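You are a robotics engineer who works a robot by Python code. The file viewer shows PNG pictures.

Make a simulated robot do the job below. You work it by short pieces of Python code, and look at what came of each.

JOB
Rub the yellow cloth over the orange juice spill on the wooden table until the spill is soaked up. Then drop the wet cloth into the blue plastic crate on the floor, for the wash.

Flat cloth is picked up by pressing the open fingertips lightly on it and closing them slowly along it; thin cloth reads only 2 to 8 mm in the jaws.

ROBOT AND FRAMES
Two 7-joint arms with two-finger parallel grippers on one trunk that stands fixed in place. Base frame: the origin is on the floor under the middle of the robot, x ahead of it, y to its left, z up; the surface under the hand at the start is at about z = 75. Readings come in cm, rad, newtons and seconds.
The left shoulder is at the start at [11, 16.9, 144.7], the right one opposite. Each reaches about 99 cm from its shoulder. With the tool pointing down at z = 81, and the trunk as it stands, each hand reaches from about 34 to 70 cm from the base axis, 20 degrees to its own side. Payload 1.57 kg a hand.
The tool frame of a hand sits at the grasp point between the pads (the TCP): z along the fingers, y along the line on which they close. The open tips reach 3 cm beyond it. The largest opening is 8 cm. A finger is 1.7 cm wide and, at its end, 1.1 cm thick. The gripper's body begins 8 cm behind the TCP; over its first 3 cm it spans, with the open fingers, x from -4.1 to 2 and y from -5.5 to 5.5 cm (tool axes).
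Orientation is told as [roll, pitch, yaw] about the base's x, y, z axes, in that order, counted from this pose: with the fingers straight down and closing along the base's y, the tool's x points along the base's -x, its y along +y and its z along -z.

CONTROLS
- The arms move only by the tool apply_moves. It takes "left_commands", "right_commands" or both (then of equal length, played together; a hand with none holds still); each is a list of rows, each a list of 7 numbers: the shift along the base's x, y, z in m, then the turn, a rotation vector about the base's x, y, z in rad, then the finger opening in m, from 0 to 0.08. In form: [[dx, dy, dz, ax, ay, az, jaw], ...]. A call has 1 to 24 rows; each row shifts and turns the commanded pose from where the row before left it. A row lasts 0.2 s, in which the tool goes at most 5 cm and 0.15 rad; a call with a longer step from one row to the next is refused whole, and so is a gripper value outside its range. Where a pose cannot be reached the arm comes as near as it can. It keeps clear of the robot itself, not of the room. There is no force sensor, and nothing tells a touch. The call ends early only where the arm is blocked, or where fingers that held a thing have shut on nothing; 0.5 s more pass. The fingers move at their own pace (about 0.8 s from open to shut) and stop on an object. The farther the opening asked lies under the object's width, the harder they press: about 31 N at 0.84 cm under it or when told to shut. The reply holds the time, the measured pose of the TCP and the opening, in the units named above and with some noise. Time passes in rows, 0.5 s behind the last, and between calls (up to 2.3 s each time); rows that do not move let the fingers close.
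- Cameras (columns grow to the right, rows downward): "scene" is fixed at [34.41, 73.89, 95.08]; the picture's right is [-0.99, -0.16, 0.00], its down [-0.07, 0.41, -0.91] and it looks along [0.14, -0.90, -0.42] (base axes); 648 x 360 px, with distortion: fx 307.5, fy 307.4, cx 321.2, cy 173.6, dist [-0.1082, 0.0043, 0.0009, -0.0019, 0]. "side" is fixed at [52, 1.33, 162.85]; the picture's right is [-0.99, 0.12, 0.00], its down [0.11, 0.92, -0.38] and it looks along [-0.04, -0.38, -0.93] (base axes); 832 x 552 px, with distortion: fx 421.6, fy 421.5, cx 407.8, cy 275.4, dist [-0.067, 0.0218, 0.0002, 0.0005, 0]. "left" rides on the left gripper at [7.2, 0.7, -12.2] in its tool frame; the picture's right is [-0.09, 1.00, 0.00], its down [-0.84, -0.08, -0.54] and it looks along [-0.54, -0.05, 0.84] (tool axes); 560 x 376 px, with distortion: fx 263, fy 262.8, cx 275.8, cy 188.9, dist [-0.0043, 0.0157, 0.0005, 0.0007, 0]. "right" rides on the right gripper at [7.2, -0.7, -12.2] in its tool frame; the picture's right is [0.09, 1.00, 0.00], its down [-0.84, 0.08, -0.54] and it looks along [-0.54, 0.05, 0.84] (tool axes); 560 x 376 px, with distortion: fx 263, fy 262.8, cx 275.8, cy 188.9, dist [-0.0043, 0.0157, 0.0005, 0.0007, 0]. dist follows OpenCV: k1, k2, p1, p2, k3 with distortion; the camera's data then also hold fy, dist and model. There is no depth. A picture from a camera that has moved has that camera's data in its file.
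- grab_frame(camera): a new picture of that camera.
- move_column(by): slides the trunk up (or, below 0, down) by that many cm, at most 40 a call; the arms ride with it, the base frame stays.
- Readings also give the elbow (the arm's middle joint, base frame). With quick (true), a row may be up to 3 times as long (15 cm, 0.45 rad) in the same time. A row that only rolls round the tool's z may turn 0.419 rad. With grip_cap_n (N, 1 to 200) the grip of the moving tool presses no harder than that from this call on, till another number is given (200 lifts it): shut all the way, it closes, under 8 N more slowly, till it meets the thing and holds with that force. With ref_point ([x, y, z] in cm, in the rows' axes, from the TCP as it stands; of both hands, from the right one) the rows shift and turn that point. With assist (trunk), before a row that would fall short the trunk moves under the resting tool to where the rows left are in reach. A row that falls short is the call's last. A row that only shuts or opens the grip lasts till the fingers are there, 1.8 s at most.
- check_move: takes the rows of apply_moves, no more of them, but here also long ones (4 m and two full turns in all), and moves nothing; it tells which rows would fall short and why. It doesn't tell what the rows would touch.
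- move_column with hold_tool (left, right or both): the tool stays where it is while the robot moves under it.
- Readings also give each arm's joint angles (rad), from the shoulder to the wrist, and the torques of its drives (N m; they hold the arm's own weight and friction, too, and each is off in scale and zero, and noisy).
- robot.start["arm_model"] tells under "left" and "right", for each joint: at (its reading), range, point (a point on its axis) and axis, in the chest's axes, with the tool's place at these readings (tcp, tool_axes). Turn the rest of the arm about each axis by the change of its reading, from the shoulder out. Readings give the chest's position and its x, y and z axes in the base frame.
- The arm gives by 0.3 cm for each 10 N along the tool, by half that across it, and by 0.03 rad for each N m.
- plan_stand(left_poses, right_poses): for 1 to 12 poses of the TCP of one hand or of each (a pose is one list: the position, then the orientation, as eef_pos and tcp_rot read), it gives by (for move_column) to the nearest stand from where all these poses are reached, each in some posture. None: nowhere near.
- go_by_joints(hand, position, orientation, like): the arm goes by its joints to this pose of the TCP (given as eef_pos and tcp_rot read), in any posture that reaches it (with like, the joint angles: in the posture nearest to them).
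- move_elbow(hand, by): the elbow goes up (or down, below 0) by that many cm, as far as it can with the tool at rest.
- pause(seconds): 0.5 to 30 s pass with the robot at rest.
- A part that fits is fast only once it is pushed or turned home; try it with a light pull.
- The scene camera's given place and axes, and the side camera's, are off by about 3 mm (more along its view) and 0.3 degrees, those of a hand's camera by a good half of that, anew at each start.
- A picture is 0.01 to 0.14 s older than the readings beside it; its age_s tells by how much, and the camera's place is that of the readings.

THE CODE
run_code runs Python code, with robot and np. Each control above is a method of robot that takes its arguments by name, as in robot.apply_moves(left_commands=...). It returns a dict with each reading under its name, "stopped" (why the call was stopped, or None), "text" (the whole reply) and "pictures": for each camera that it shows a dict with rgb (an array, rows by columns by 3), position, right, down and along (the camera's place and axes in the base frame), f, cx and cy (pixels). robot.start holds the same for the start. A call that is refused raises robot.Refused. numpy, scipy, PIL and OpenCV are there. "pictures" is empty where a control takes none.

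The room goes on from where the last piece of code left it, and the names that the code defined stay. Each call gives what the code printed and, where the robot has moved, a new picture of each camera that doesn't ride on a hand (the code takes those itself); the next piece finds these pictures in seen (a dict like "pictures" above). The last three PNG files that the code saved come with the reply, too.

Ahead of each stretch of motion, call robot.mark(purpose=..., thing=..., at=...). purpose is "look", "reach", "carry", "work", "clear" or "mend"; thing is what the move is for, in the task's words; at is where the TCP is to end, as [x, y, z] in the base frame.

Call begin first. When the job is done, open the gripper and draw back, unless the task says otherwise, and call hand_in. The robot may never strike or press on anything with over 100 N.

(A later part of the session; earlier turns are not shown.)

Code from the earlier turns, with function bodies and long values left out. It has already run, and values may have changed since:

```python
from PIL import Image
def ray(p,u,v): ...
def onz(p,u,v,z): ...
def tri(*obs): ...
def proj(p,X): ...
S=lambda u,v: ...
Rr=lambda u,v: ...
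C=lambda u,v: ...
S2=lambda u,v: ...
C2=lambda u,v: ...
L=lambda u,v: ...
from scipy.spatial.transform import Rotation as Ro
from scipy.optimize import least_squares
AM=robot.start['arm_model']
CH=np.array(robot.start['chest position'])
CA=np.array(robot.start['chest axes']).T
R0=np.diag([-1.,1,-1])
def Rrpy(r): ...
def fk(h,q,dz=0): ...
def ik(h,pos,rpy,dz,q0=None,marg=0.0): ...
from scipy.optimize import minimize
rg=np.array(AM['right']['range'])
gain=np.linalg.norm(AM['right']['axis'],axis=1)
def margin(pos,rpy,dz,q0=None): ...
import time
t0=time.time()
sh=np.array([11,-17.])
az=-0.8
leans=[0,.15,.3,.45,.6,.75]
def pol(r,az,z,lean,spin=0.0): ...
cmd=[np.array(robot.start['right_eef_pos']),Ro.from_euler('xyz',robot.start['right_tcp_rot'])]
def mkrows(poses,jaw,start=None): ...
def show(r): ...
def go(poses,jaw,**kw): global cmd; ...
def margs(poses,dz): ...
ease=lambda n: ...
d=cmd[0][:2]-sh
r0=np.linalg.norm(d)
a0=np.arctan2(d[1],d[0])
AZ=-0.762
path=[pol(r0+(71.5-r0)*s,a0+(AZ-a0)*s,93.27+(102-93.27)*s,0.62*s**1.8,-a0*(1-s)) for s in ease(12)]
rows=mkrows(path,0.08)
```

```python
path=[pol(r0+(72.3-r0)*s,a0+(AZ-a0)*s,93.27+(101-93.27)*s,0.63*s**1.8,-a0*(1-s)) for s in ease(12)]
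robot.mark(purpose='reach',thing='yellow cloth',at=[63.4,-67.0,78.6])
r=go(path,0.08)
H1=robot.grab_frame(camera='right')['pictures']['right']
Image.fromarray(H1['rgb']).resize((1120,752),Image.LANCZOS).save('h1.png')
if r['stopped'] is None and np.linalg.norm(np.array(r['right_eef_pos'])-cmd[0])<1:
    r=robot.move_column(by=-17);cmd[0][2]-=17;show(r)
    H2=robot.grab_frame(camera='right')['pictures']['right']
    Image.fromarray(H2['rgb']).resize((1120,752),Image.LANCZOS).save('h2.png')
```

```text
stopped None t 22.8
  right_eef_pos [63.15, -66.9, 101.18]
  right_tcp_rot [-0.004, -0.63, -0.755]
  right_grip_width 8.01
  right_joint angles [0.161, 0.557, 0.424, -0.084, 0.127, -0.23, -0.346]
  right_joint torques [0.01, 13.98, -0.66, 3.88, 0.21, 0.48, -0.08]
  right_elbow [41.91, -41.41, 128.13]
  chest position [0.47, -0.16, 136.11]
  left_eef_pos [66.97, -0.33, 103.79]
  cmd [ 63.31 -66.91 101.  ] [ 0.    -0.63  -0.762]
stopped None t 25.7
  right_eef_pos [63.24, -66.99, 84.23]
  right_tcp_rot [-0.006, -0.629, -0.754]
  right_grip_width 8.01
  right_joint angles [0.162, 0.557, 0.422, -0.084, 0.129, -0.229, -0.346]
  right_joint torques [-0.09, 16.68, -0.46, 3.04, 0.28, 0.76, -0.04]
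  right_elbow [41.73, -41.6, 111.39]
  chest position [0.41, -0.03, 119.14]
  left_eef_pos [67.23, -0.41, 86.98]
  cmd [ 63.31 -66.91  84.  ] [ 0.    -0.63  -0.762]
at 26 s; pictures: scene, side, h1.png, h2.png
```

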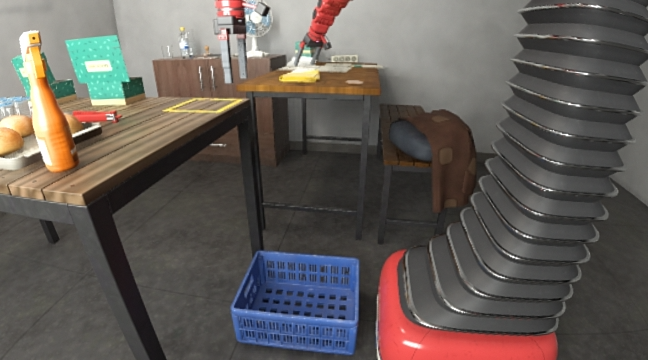

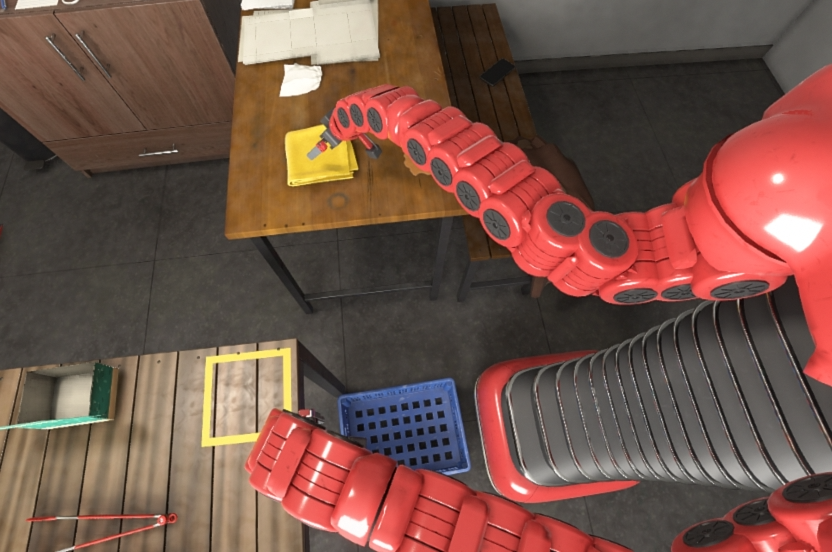

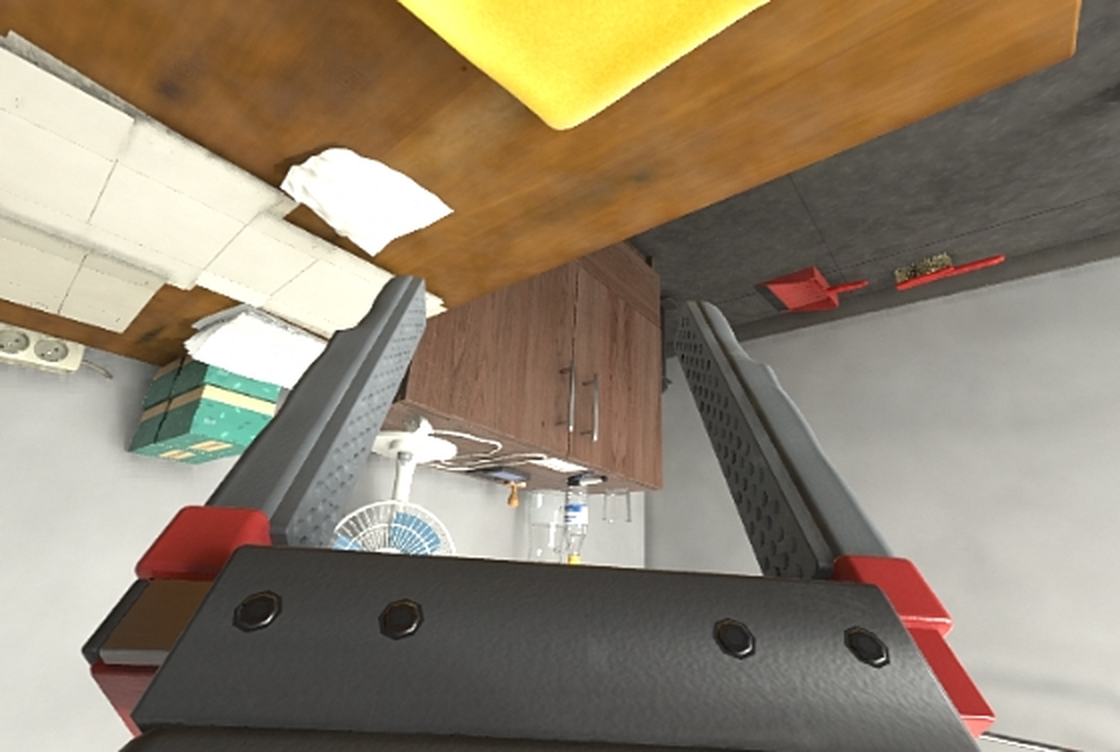

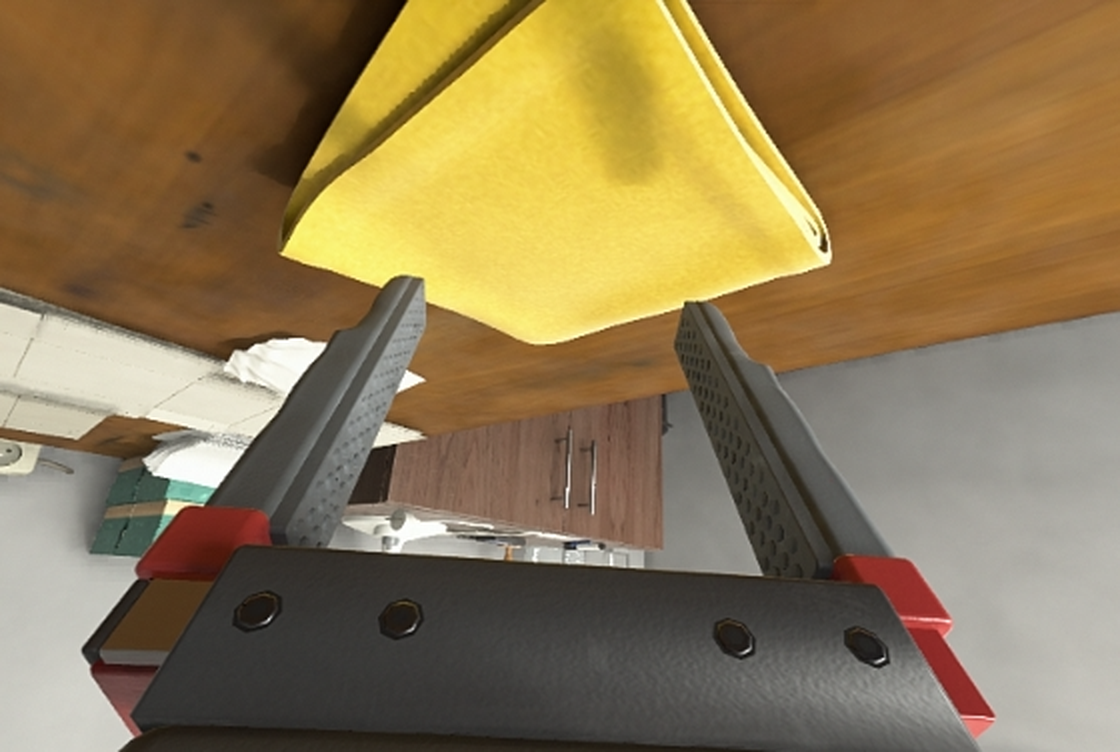

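```python
D=lambda p,u,v:(p,(u+.5)/2-.5,(v+.5)/2-.5)
print('dot3',tri(S(547,327),Rr(205,378),D(H2,193,157)))
print('dot3 hand',tri(Rr(205,378),D(H2,193,157)))
print('b',tri(S(493,321),D(H2,280,254)))
print('a',tri(D(H1,562,130),D(H2,540,345)))
print('d',tri(S(272,572),D(H2,830,260)))
print('tissue',tri(D(H1,453,211),D(H2,425,379),S(238,226)))
Sx=robot.grab_frame(camera='side')['pictures']['side'];Cx=robot.grab_frame(camera='scene')['pictures']['scene']
def snap():
    global Hx,Sx,Cx
    Hx=robot.grab_frame(camera='right')['pictures']['right']
    Sx=robot.grab_frame(camera='side')['pictures']['side'];Cx=robot.grab_frame(camera='scene')['pictures']['scene']
    Image.fromarray(Hx['rgb']).resize((1120,752),Image.LANCZOS).save('h.png')
    Image.fromarray(Sx['rgb']).crop((220,40,500,260)).resize((1120,880),Image.LANCZOS).save('s.png')
    Image.fromarray(Cx['rgb']).crop((220,0,420,130)).resize((1200,780),Image.LANCZOS).save('c.png')
snap()
```

```text
dot3 (array([ 56.25, -80.28,  74.97]), [0.12, 0.06, 0.11])
dot3 hand (array([ 56.35, -80.35,  74.85]), [0.05, 0.05])
b (array([ 59.48, -77.83,  78.66]), [0.08, 0.08])
a (array([ 74.48, -77.32,  76.69]), [0.16, 0.16])
d (array([ 74.19, -61.64,  76.79]), [0.07, 0.07])
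tissue (array([ 77.04, -92.17,  75.07]), [0.08, 0.07, 0.08])
at 29 s; pictures: h.png, s.png, c.png
```

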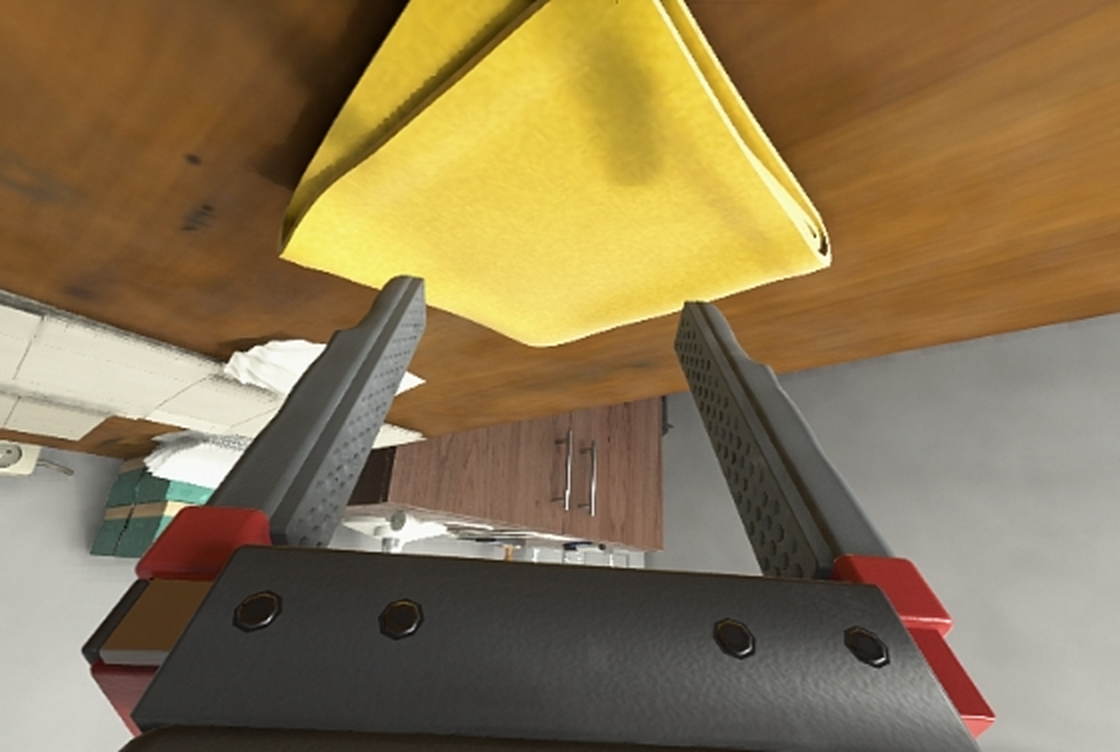

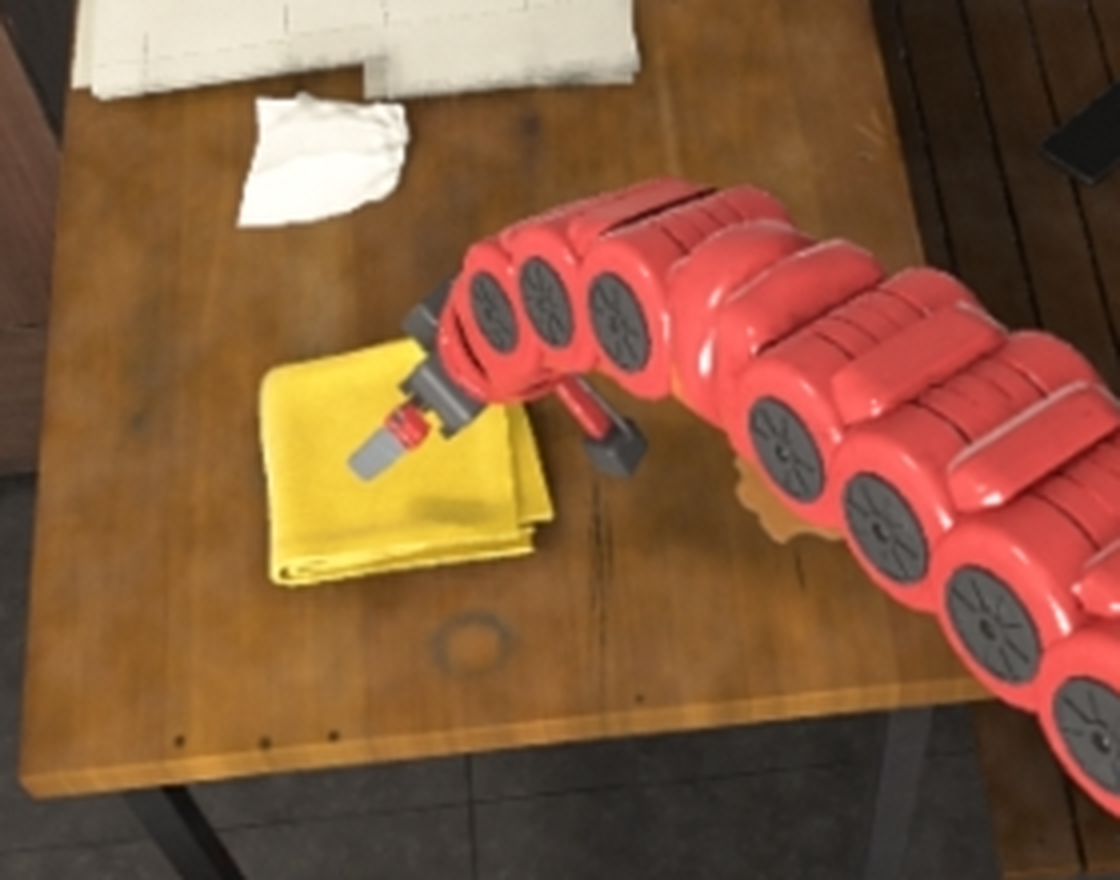

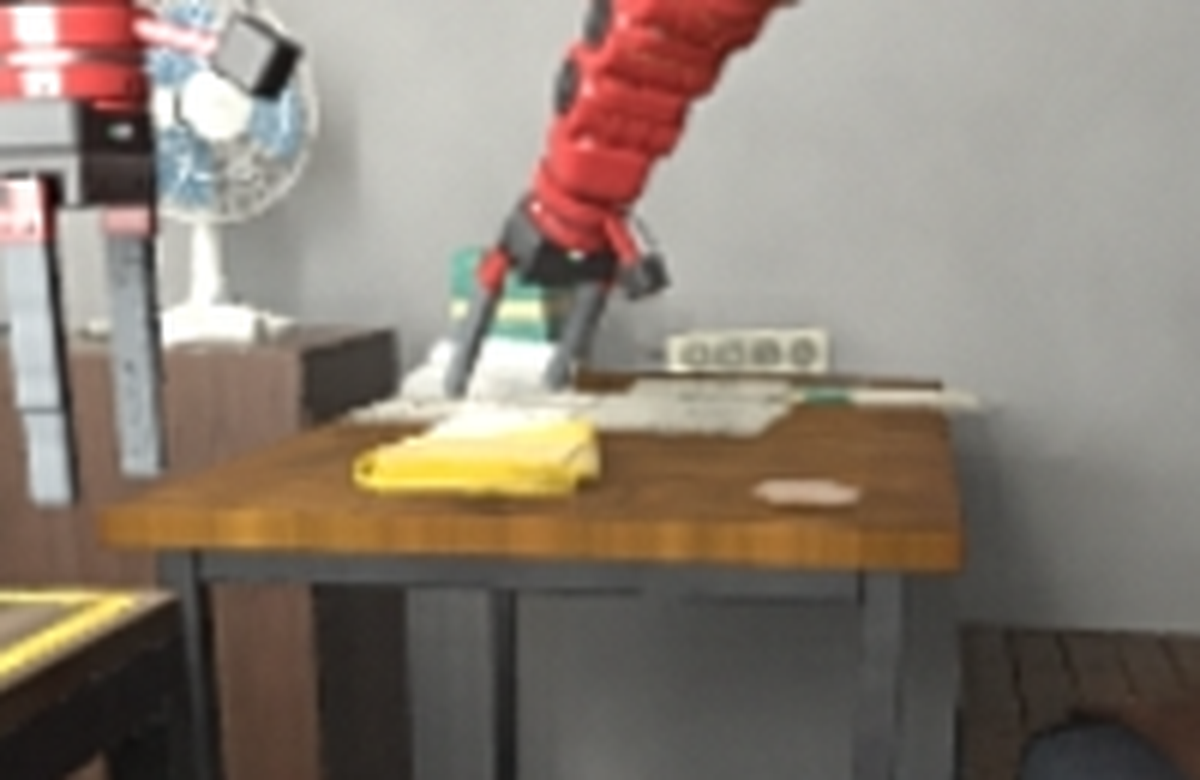

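```python
path=[pol(72.3+0.3*s,AZ,84+(78.6-84)*s,0.63) for s in [.15,.4,.65,.82,.93,1]]
print(robot.check_move(right_commands=mkrows(path+[pol(72.6,AZ,77.5,.63)],0.08))['text'])
robot.mark(purpose='reach',thing='yellow cloth',at=path[-1][0].round(1).tolist())
r=go(path,0.08)
snap()
```

```text
every row is in reach
stopped None t 32.6
  right_eef_pos [63.4, -67.27, 79.09]
  right_tcp_rot [0.001, -0.634, -0.761]
  right_grip_width 8.01
  right_joint angles [0.29, 0.499, 0.325, -0.063, 0.239, -0.215, -0.307]
  right_joint torques [-0.56, 6.53, 0.07, -4.26, 0.25, -2.22, -0.03]
  right_elbow [41.87, -42.16, 106.64]
  chest position [0.19, -0.01, 119.21]
  left_eef_pos [66.99, -0.31, 86.95]
  cmd [ 63.52 -67.12  78.6 ] [ 0.    -0.63  -0.762]
at 33 s; pictures: scene, side, h.png, s.png, c.png
```

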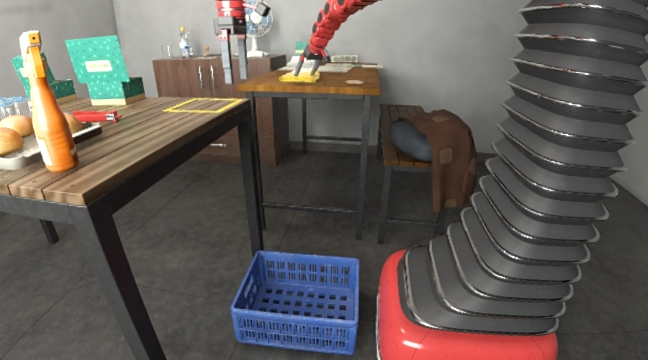

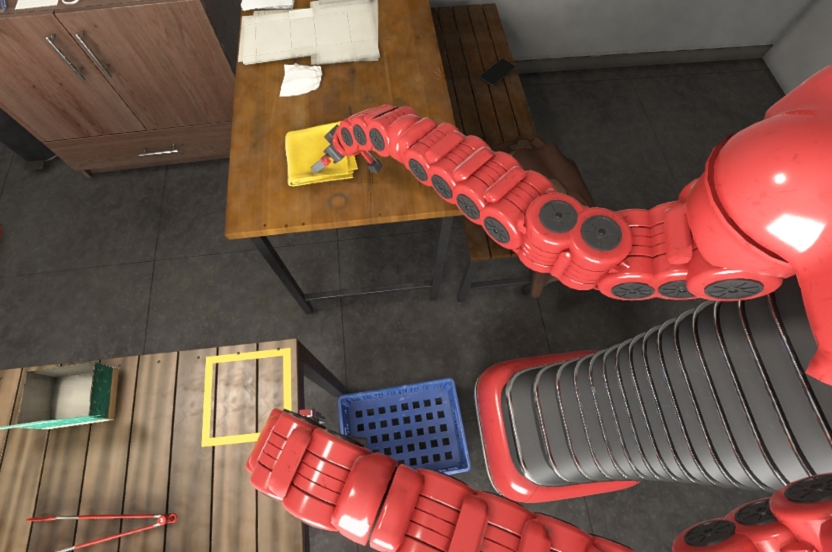

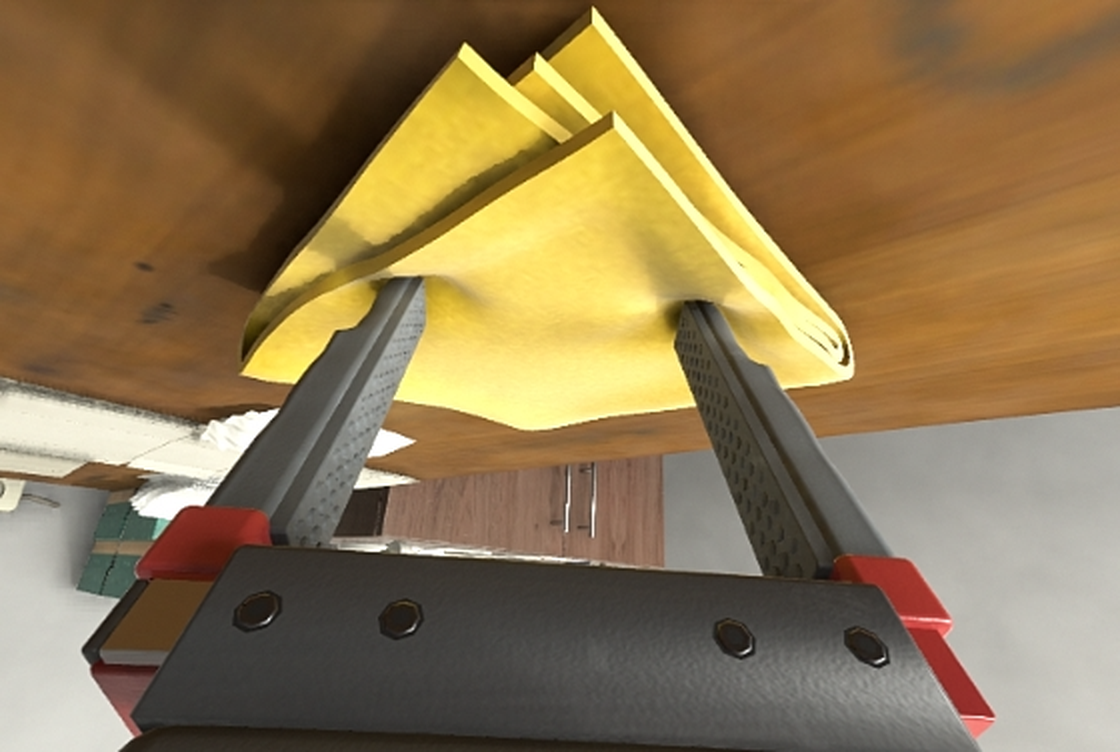

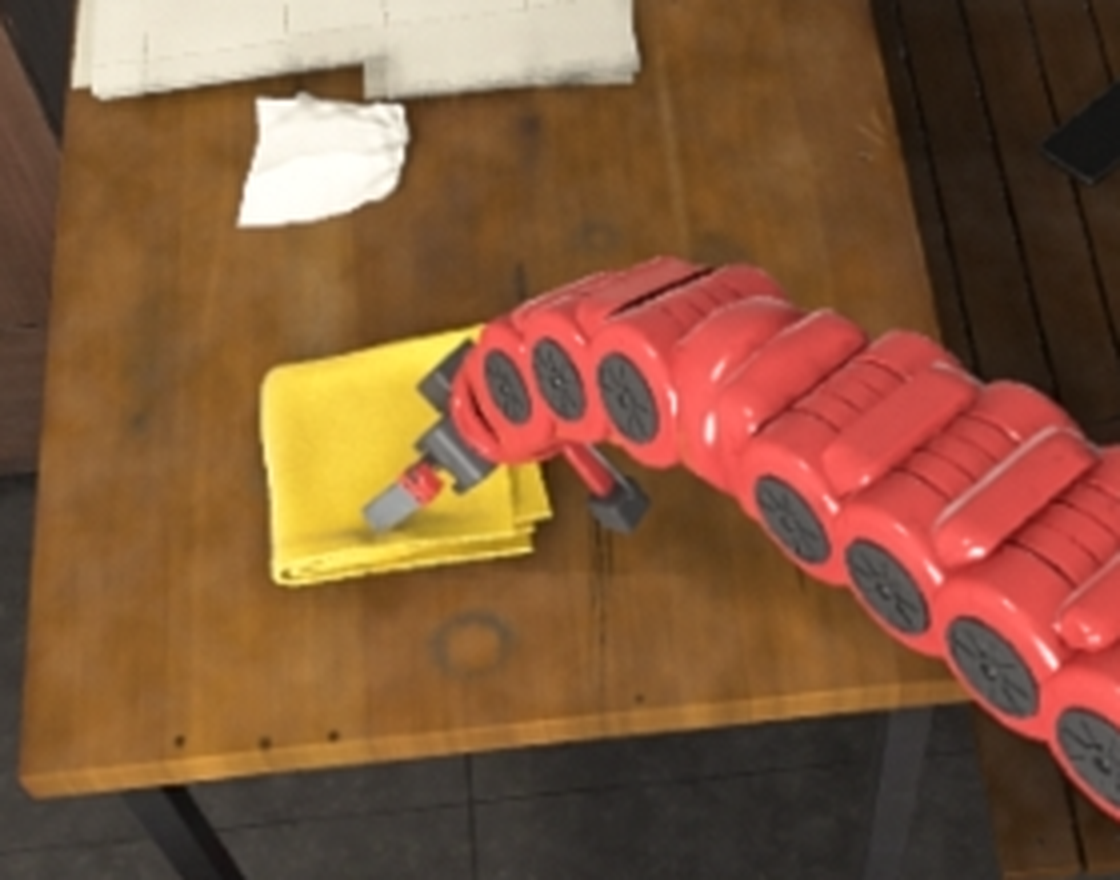

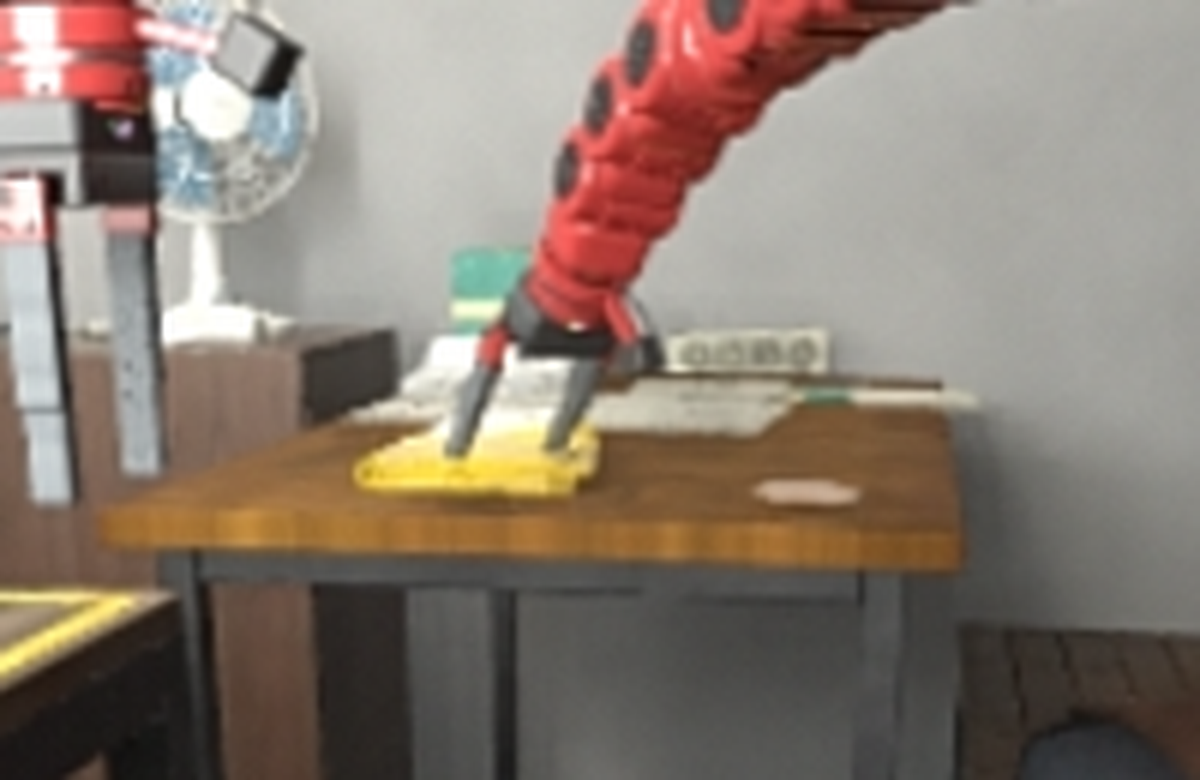

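```python
n=14
jaw=list(np.linspace(0.08,0.014,n)[1:])+[0.0]
r=go([tuple(cmd)]*len(jaw),jaw)
snap()
```

```text
stopped None t 40.1
  right_eef_pos [63.44, -67.11, 79.09]
  right_tcp_rot [0.005, -0.632, -0.765]
  right_grip_width 1.3
  right_joint angles [0.291, 0.496, 0.323, -0.058, 0.243, -0.218, -0.3]
  right_joint torques [-0.47, 5.26, 0.16, -7.15, 0.3, -2.08, 0.02]
  right_elbow [41.56, -42.06, 106.58]
  chest position [0.19, -0.01, 119.2]
  left_eef_pos [66.98, -0.27, 86.9]
  cmd [ 63.52 -67.12  78.6 ] [ 0.    -0.63  -0.762]
at 40 s; pictures: scene, side, h.png, s.png, c.png
```

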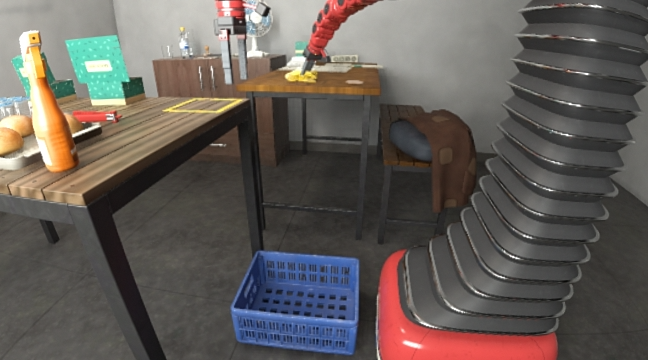

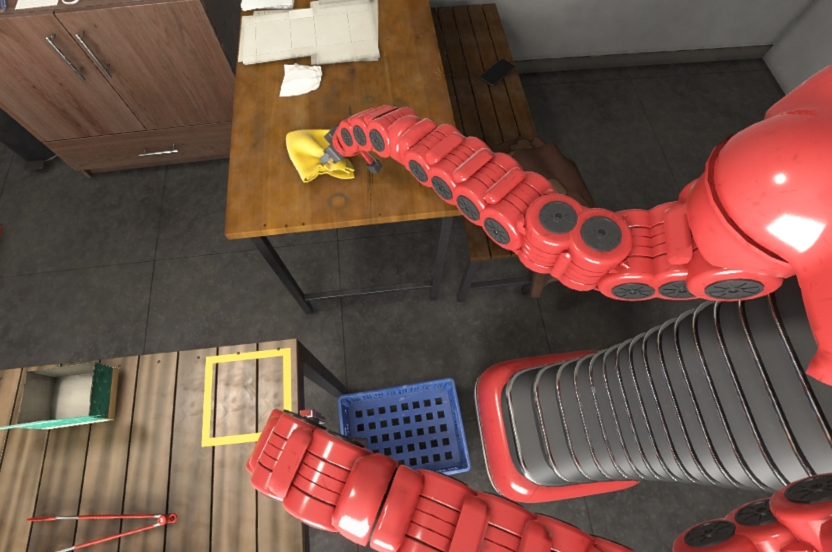

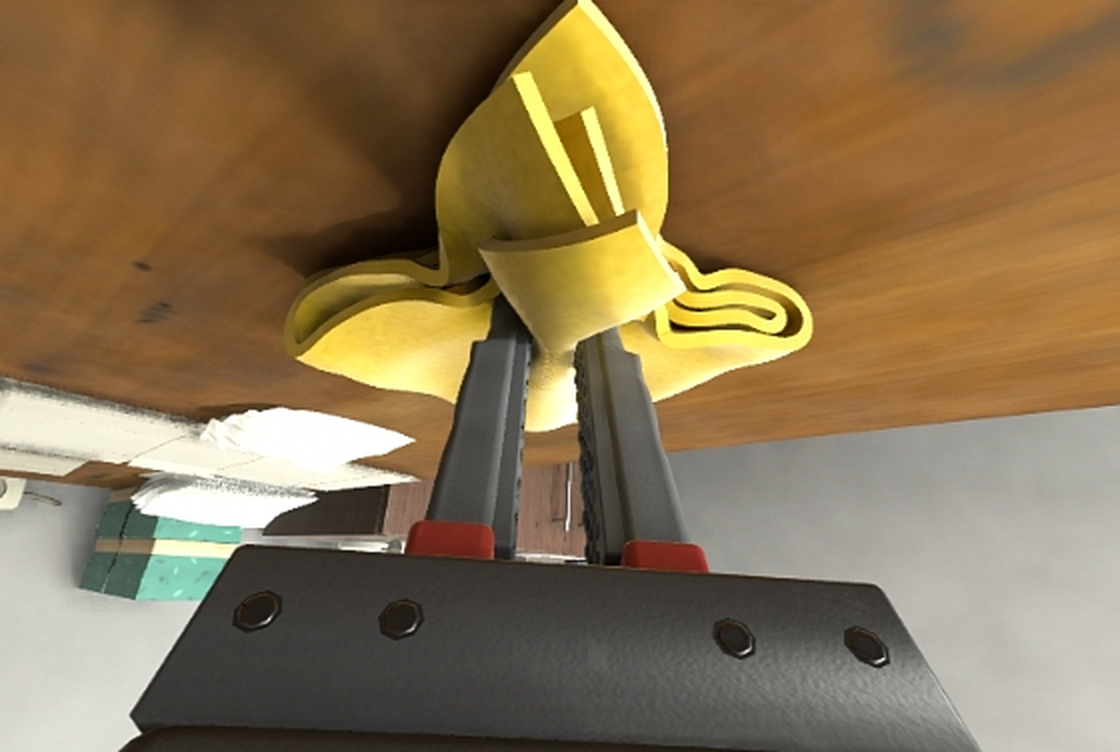

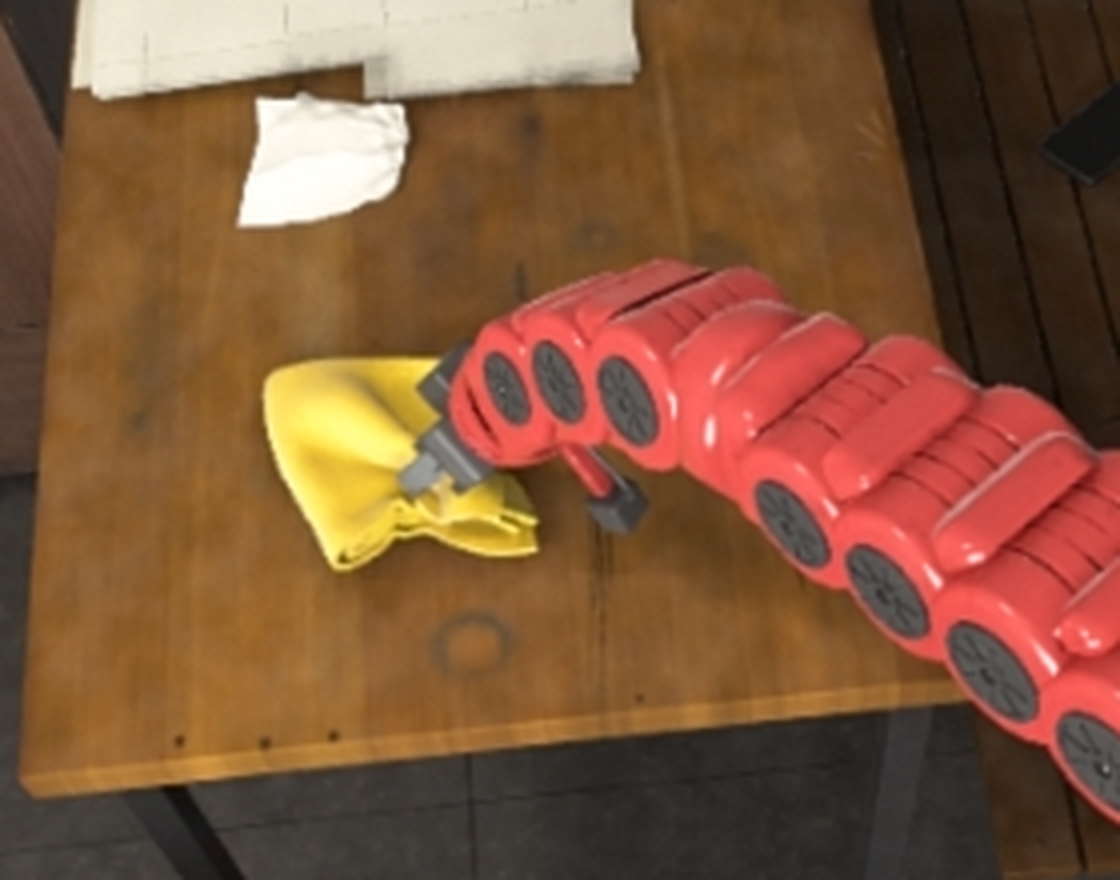

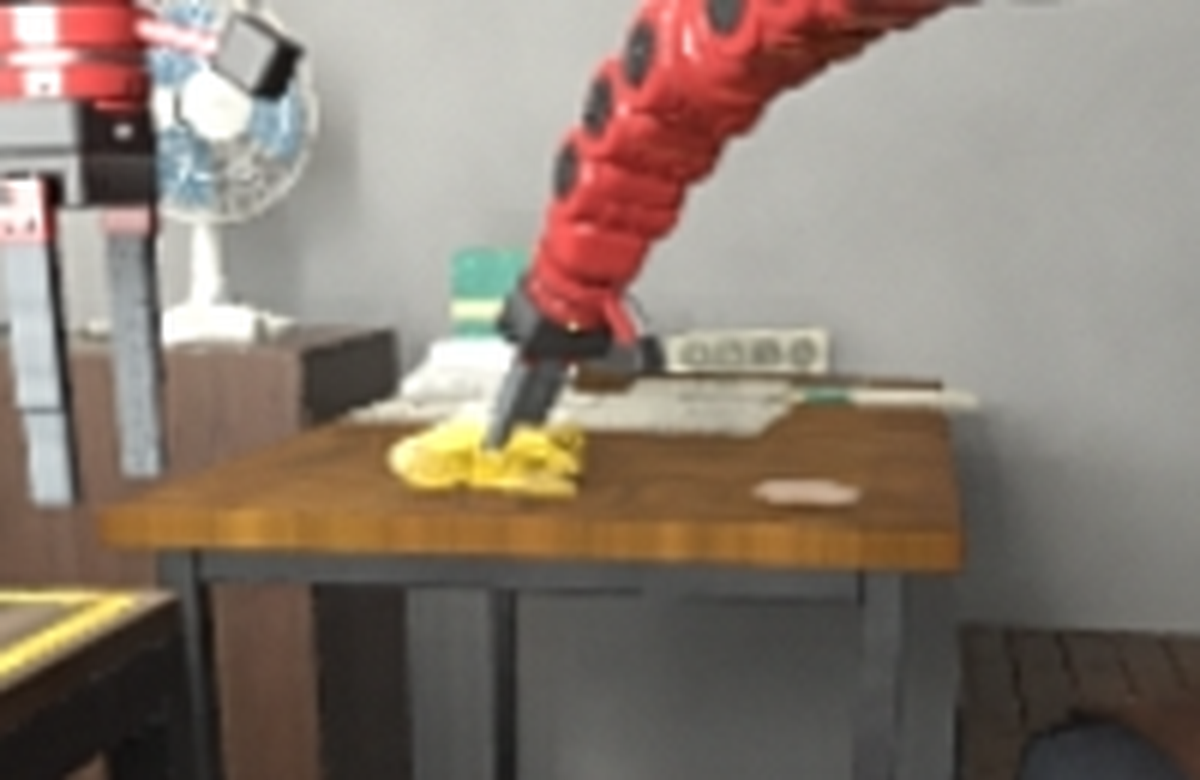

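```python
AS=np.arctan2(-66+17,41.3-11);RS=np.hypot(49,30.3)
def wp(r,t,z,lean): return pol(r,AS+t/RS,z,lean)
azE=AS+6.5/RS
path=[pol(72.6,AZ,80.0,.63),pol(72.5,AZ,82.0,.63)]
for s in ease(10):
    path.append(pol(72.5+(60.8-72.5)*s,AZ+(azE-AZ)*s,83.5+1.5*np.sin(np.pi*s)-1.0*s**3,0.63+(0.08-0.63)*(1-(1-s)**1.25)))
print(margs(path,-17),path[-1][0])
c=robot.check_move(right_commands=mkrows(path,0.0))['text'];print(c)
if c.startswith('every'):
    robot.mark(purpose='carry',thing='yellow cloth',at=path[-1][0].round(1).tolist())
    r=go(path,0.0);snap()
```

```text
[0.69, 0.69, 0.68, 0.65, 0.59, 0.51, 0.45, 0.41, 0.38, 0.36, 0.34, 0.32] [ 48.59561716 -64.78294225  82.5       ]
every row is in reach
stopped None t 43.2
  right_eef_pos [48.37, -64.73, 82.7]
  right_tcp_rot [-0.002, -0.08, -0.901]
  right_grip_width 1.22
  right_joint angles [0.33, 0.529, 0.393, -0.002, 0.005, -0.499, -0.215]
  right_joint torques [0.1, 14.03, 0.64, 2.98, 0.0, -0.21, 0.11]
  right_elbow [38.46, -45.91, 111.65]
  chest position [0.47, -0.18, 119.23]
  left_eef_pos [67.09, -0.3, 86.93]
  cmd [ 48.6  -64.78  82.5 ] [-0.    -0.08  -0.904]
at 43 s; pictures: scene, side, h.png, s.png, c.png
```

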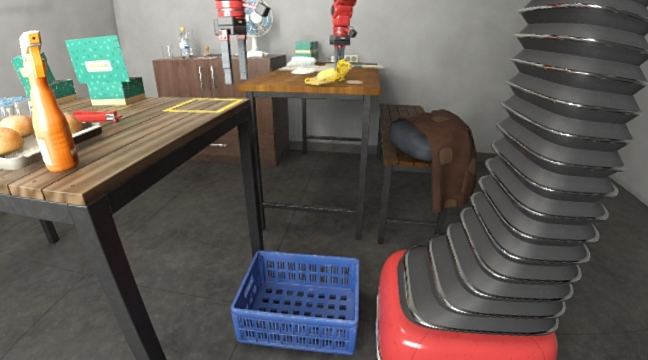

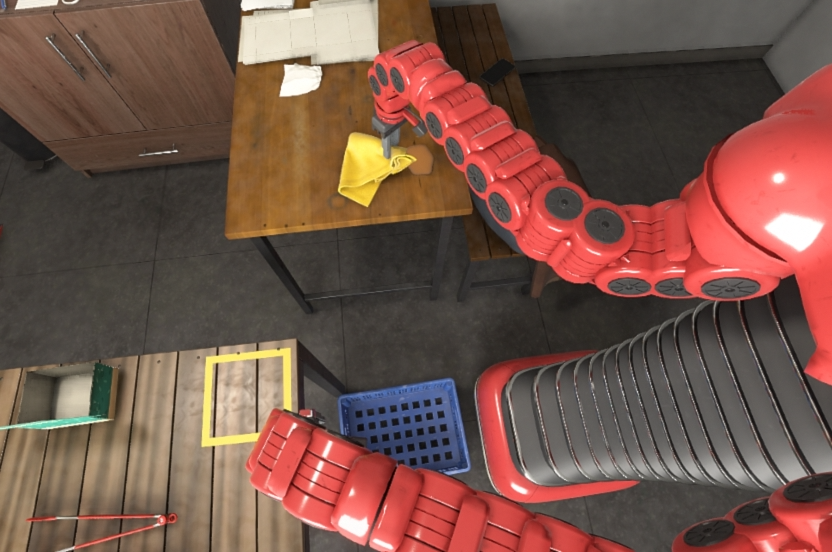

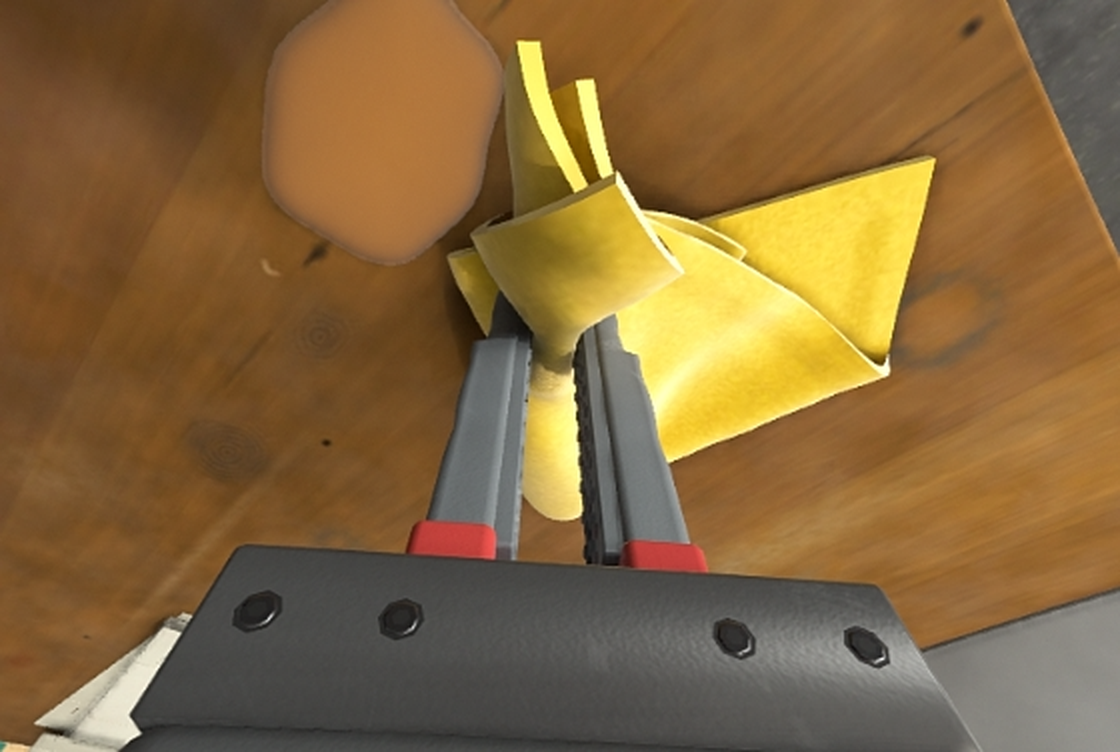

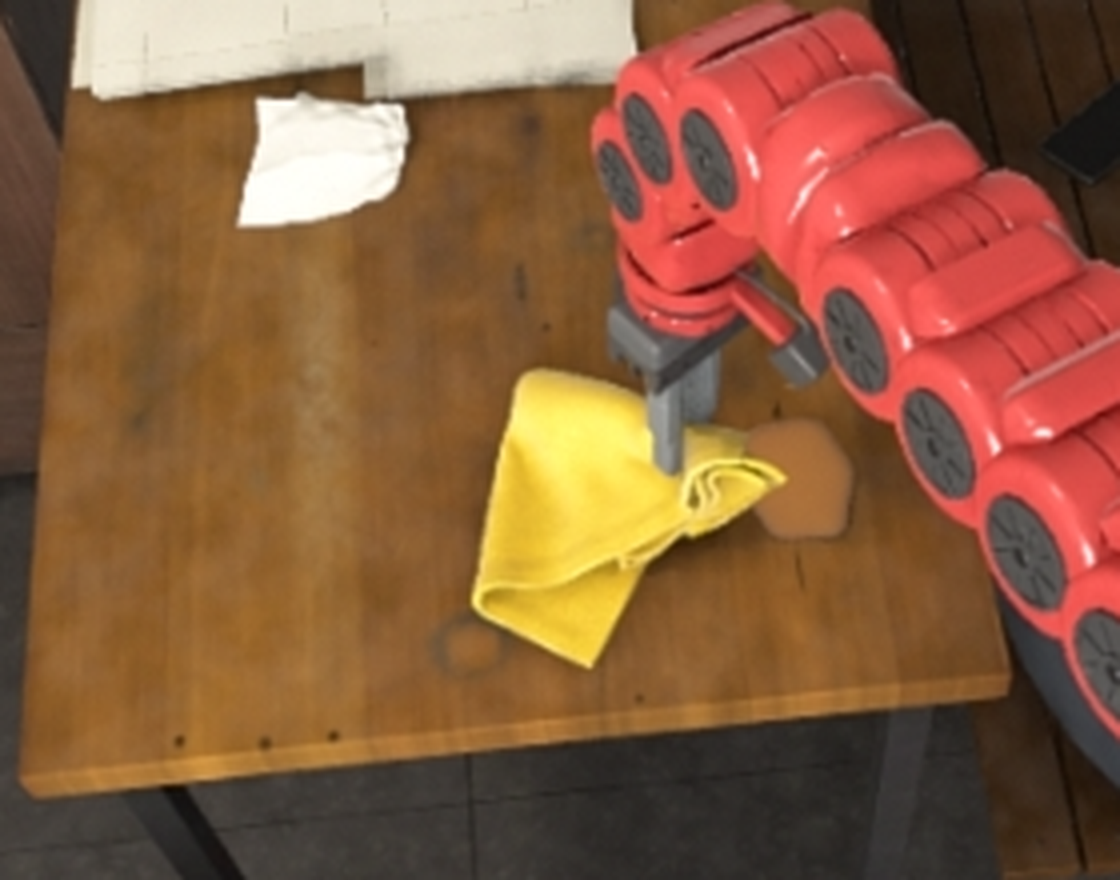

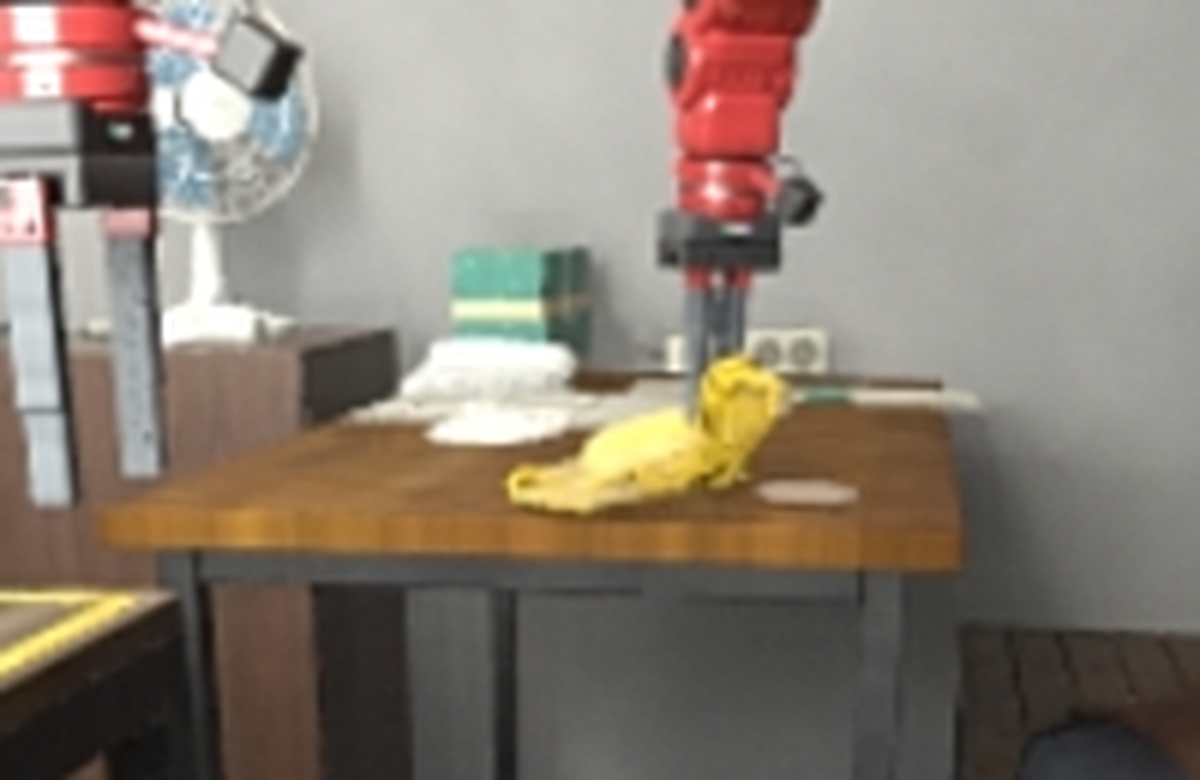

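```python
path=[wp(60.8+(57.5-60.8)*s,6.5+(1.0-6.5)*s,z,0.08*(1-s)) for s,z in zip([.2,.5,.8,.95,1],[82.2,81.5,80.6,79.9,79.5])]
robot.mark(purpose='work',thing='orange juice spill',at=path[-1][0].round(1).tolist())
r=go(path,0.0);snap()
```

```text
stopped None t 44.8
  right_eef_pos [42.21, -65.2, 80.24]
  right_tcp_rot [0.01, -0.013, -0.997]
  right_grip_width 1.28
  right_joint angles [0.346, 0.524, 0.445, -0.017, 0.017, -0.497, -0.243]
  right_joint torques [2.74, -8.37, 5.29, -10.81, -1.93, -1.93, 0.11]
  right_elbow [35.5, -47.51, 111.1]
  chest position [0.37, 0.07, 119.26]
  left_eef_pos [66.92, -0.31, 86.88]
  cmd [ 42.09 -65.37  79.5 ] [ 0.  0. -1.]
at 45 s; pictures: scene, side, h.png, s.png, c.png
```

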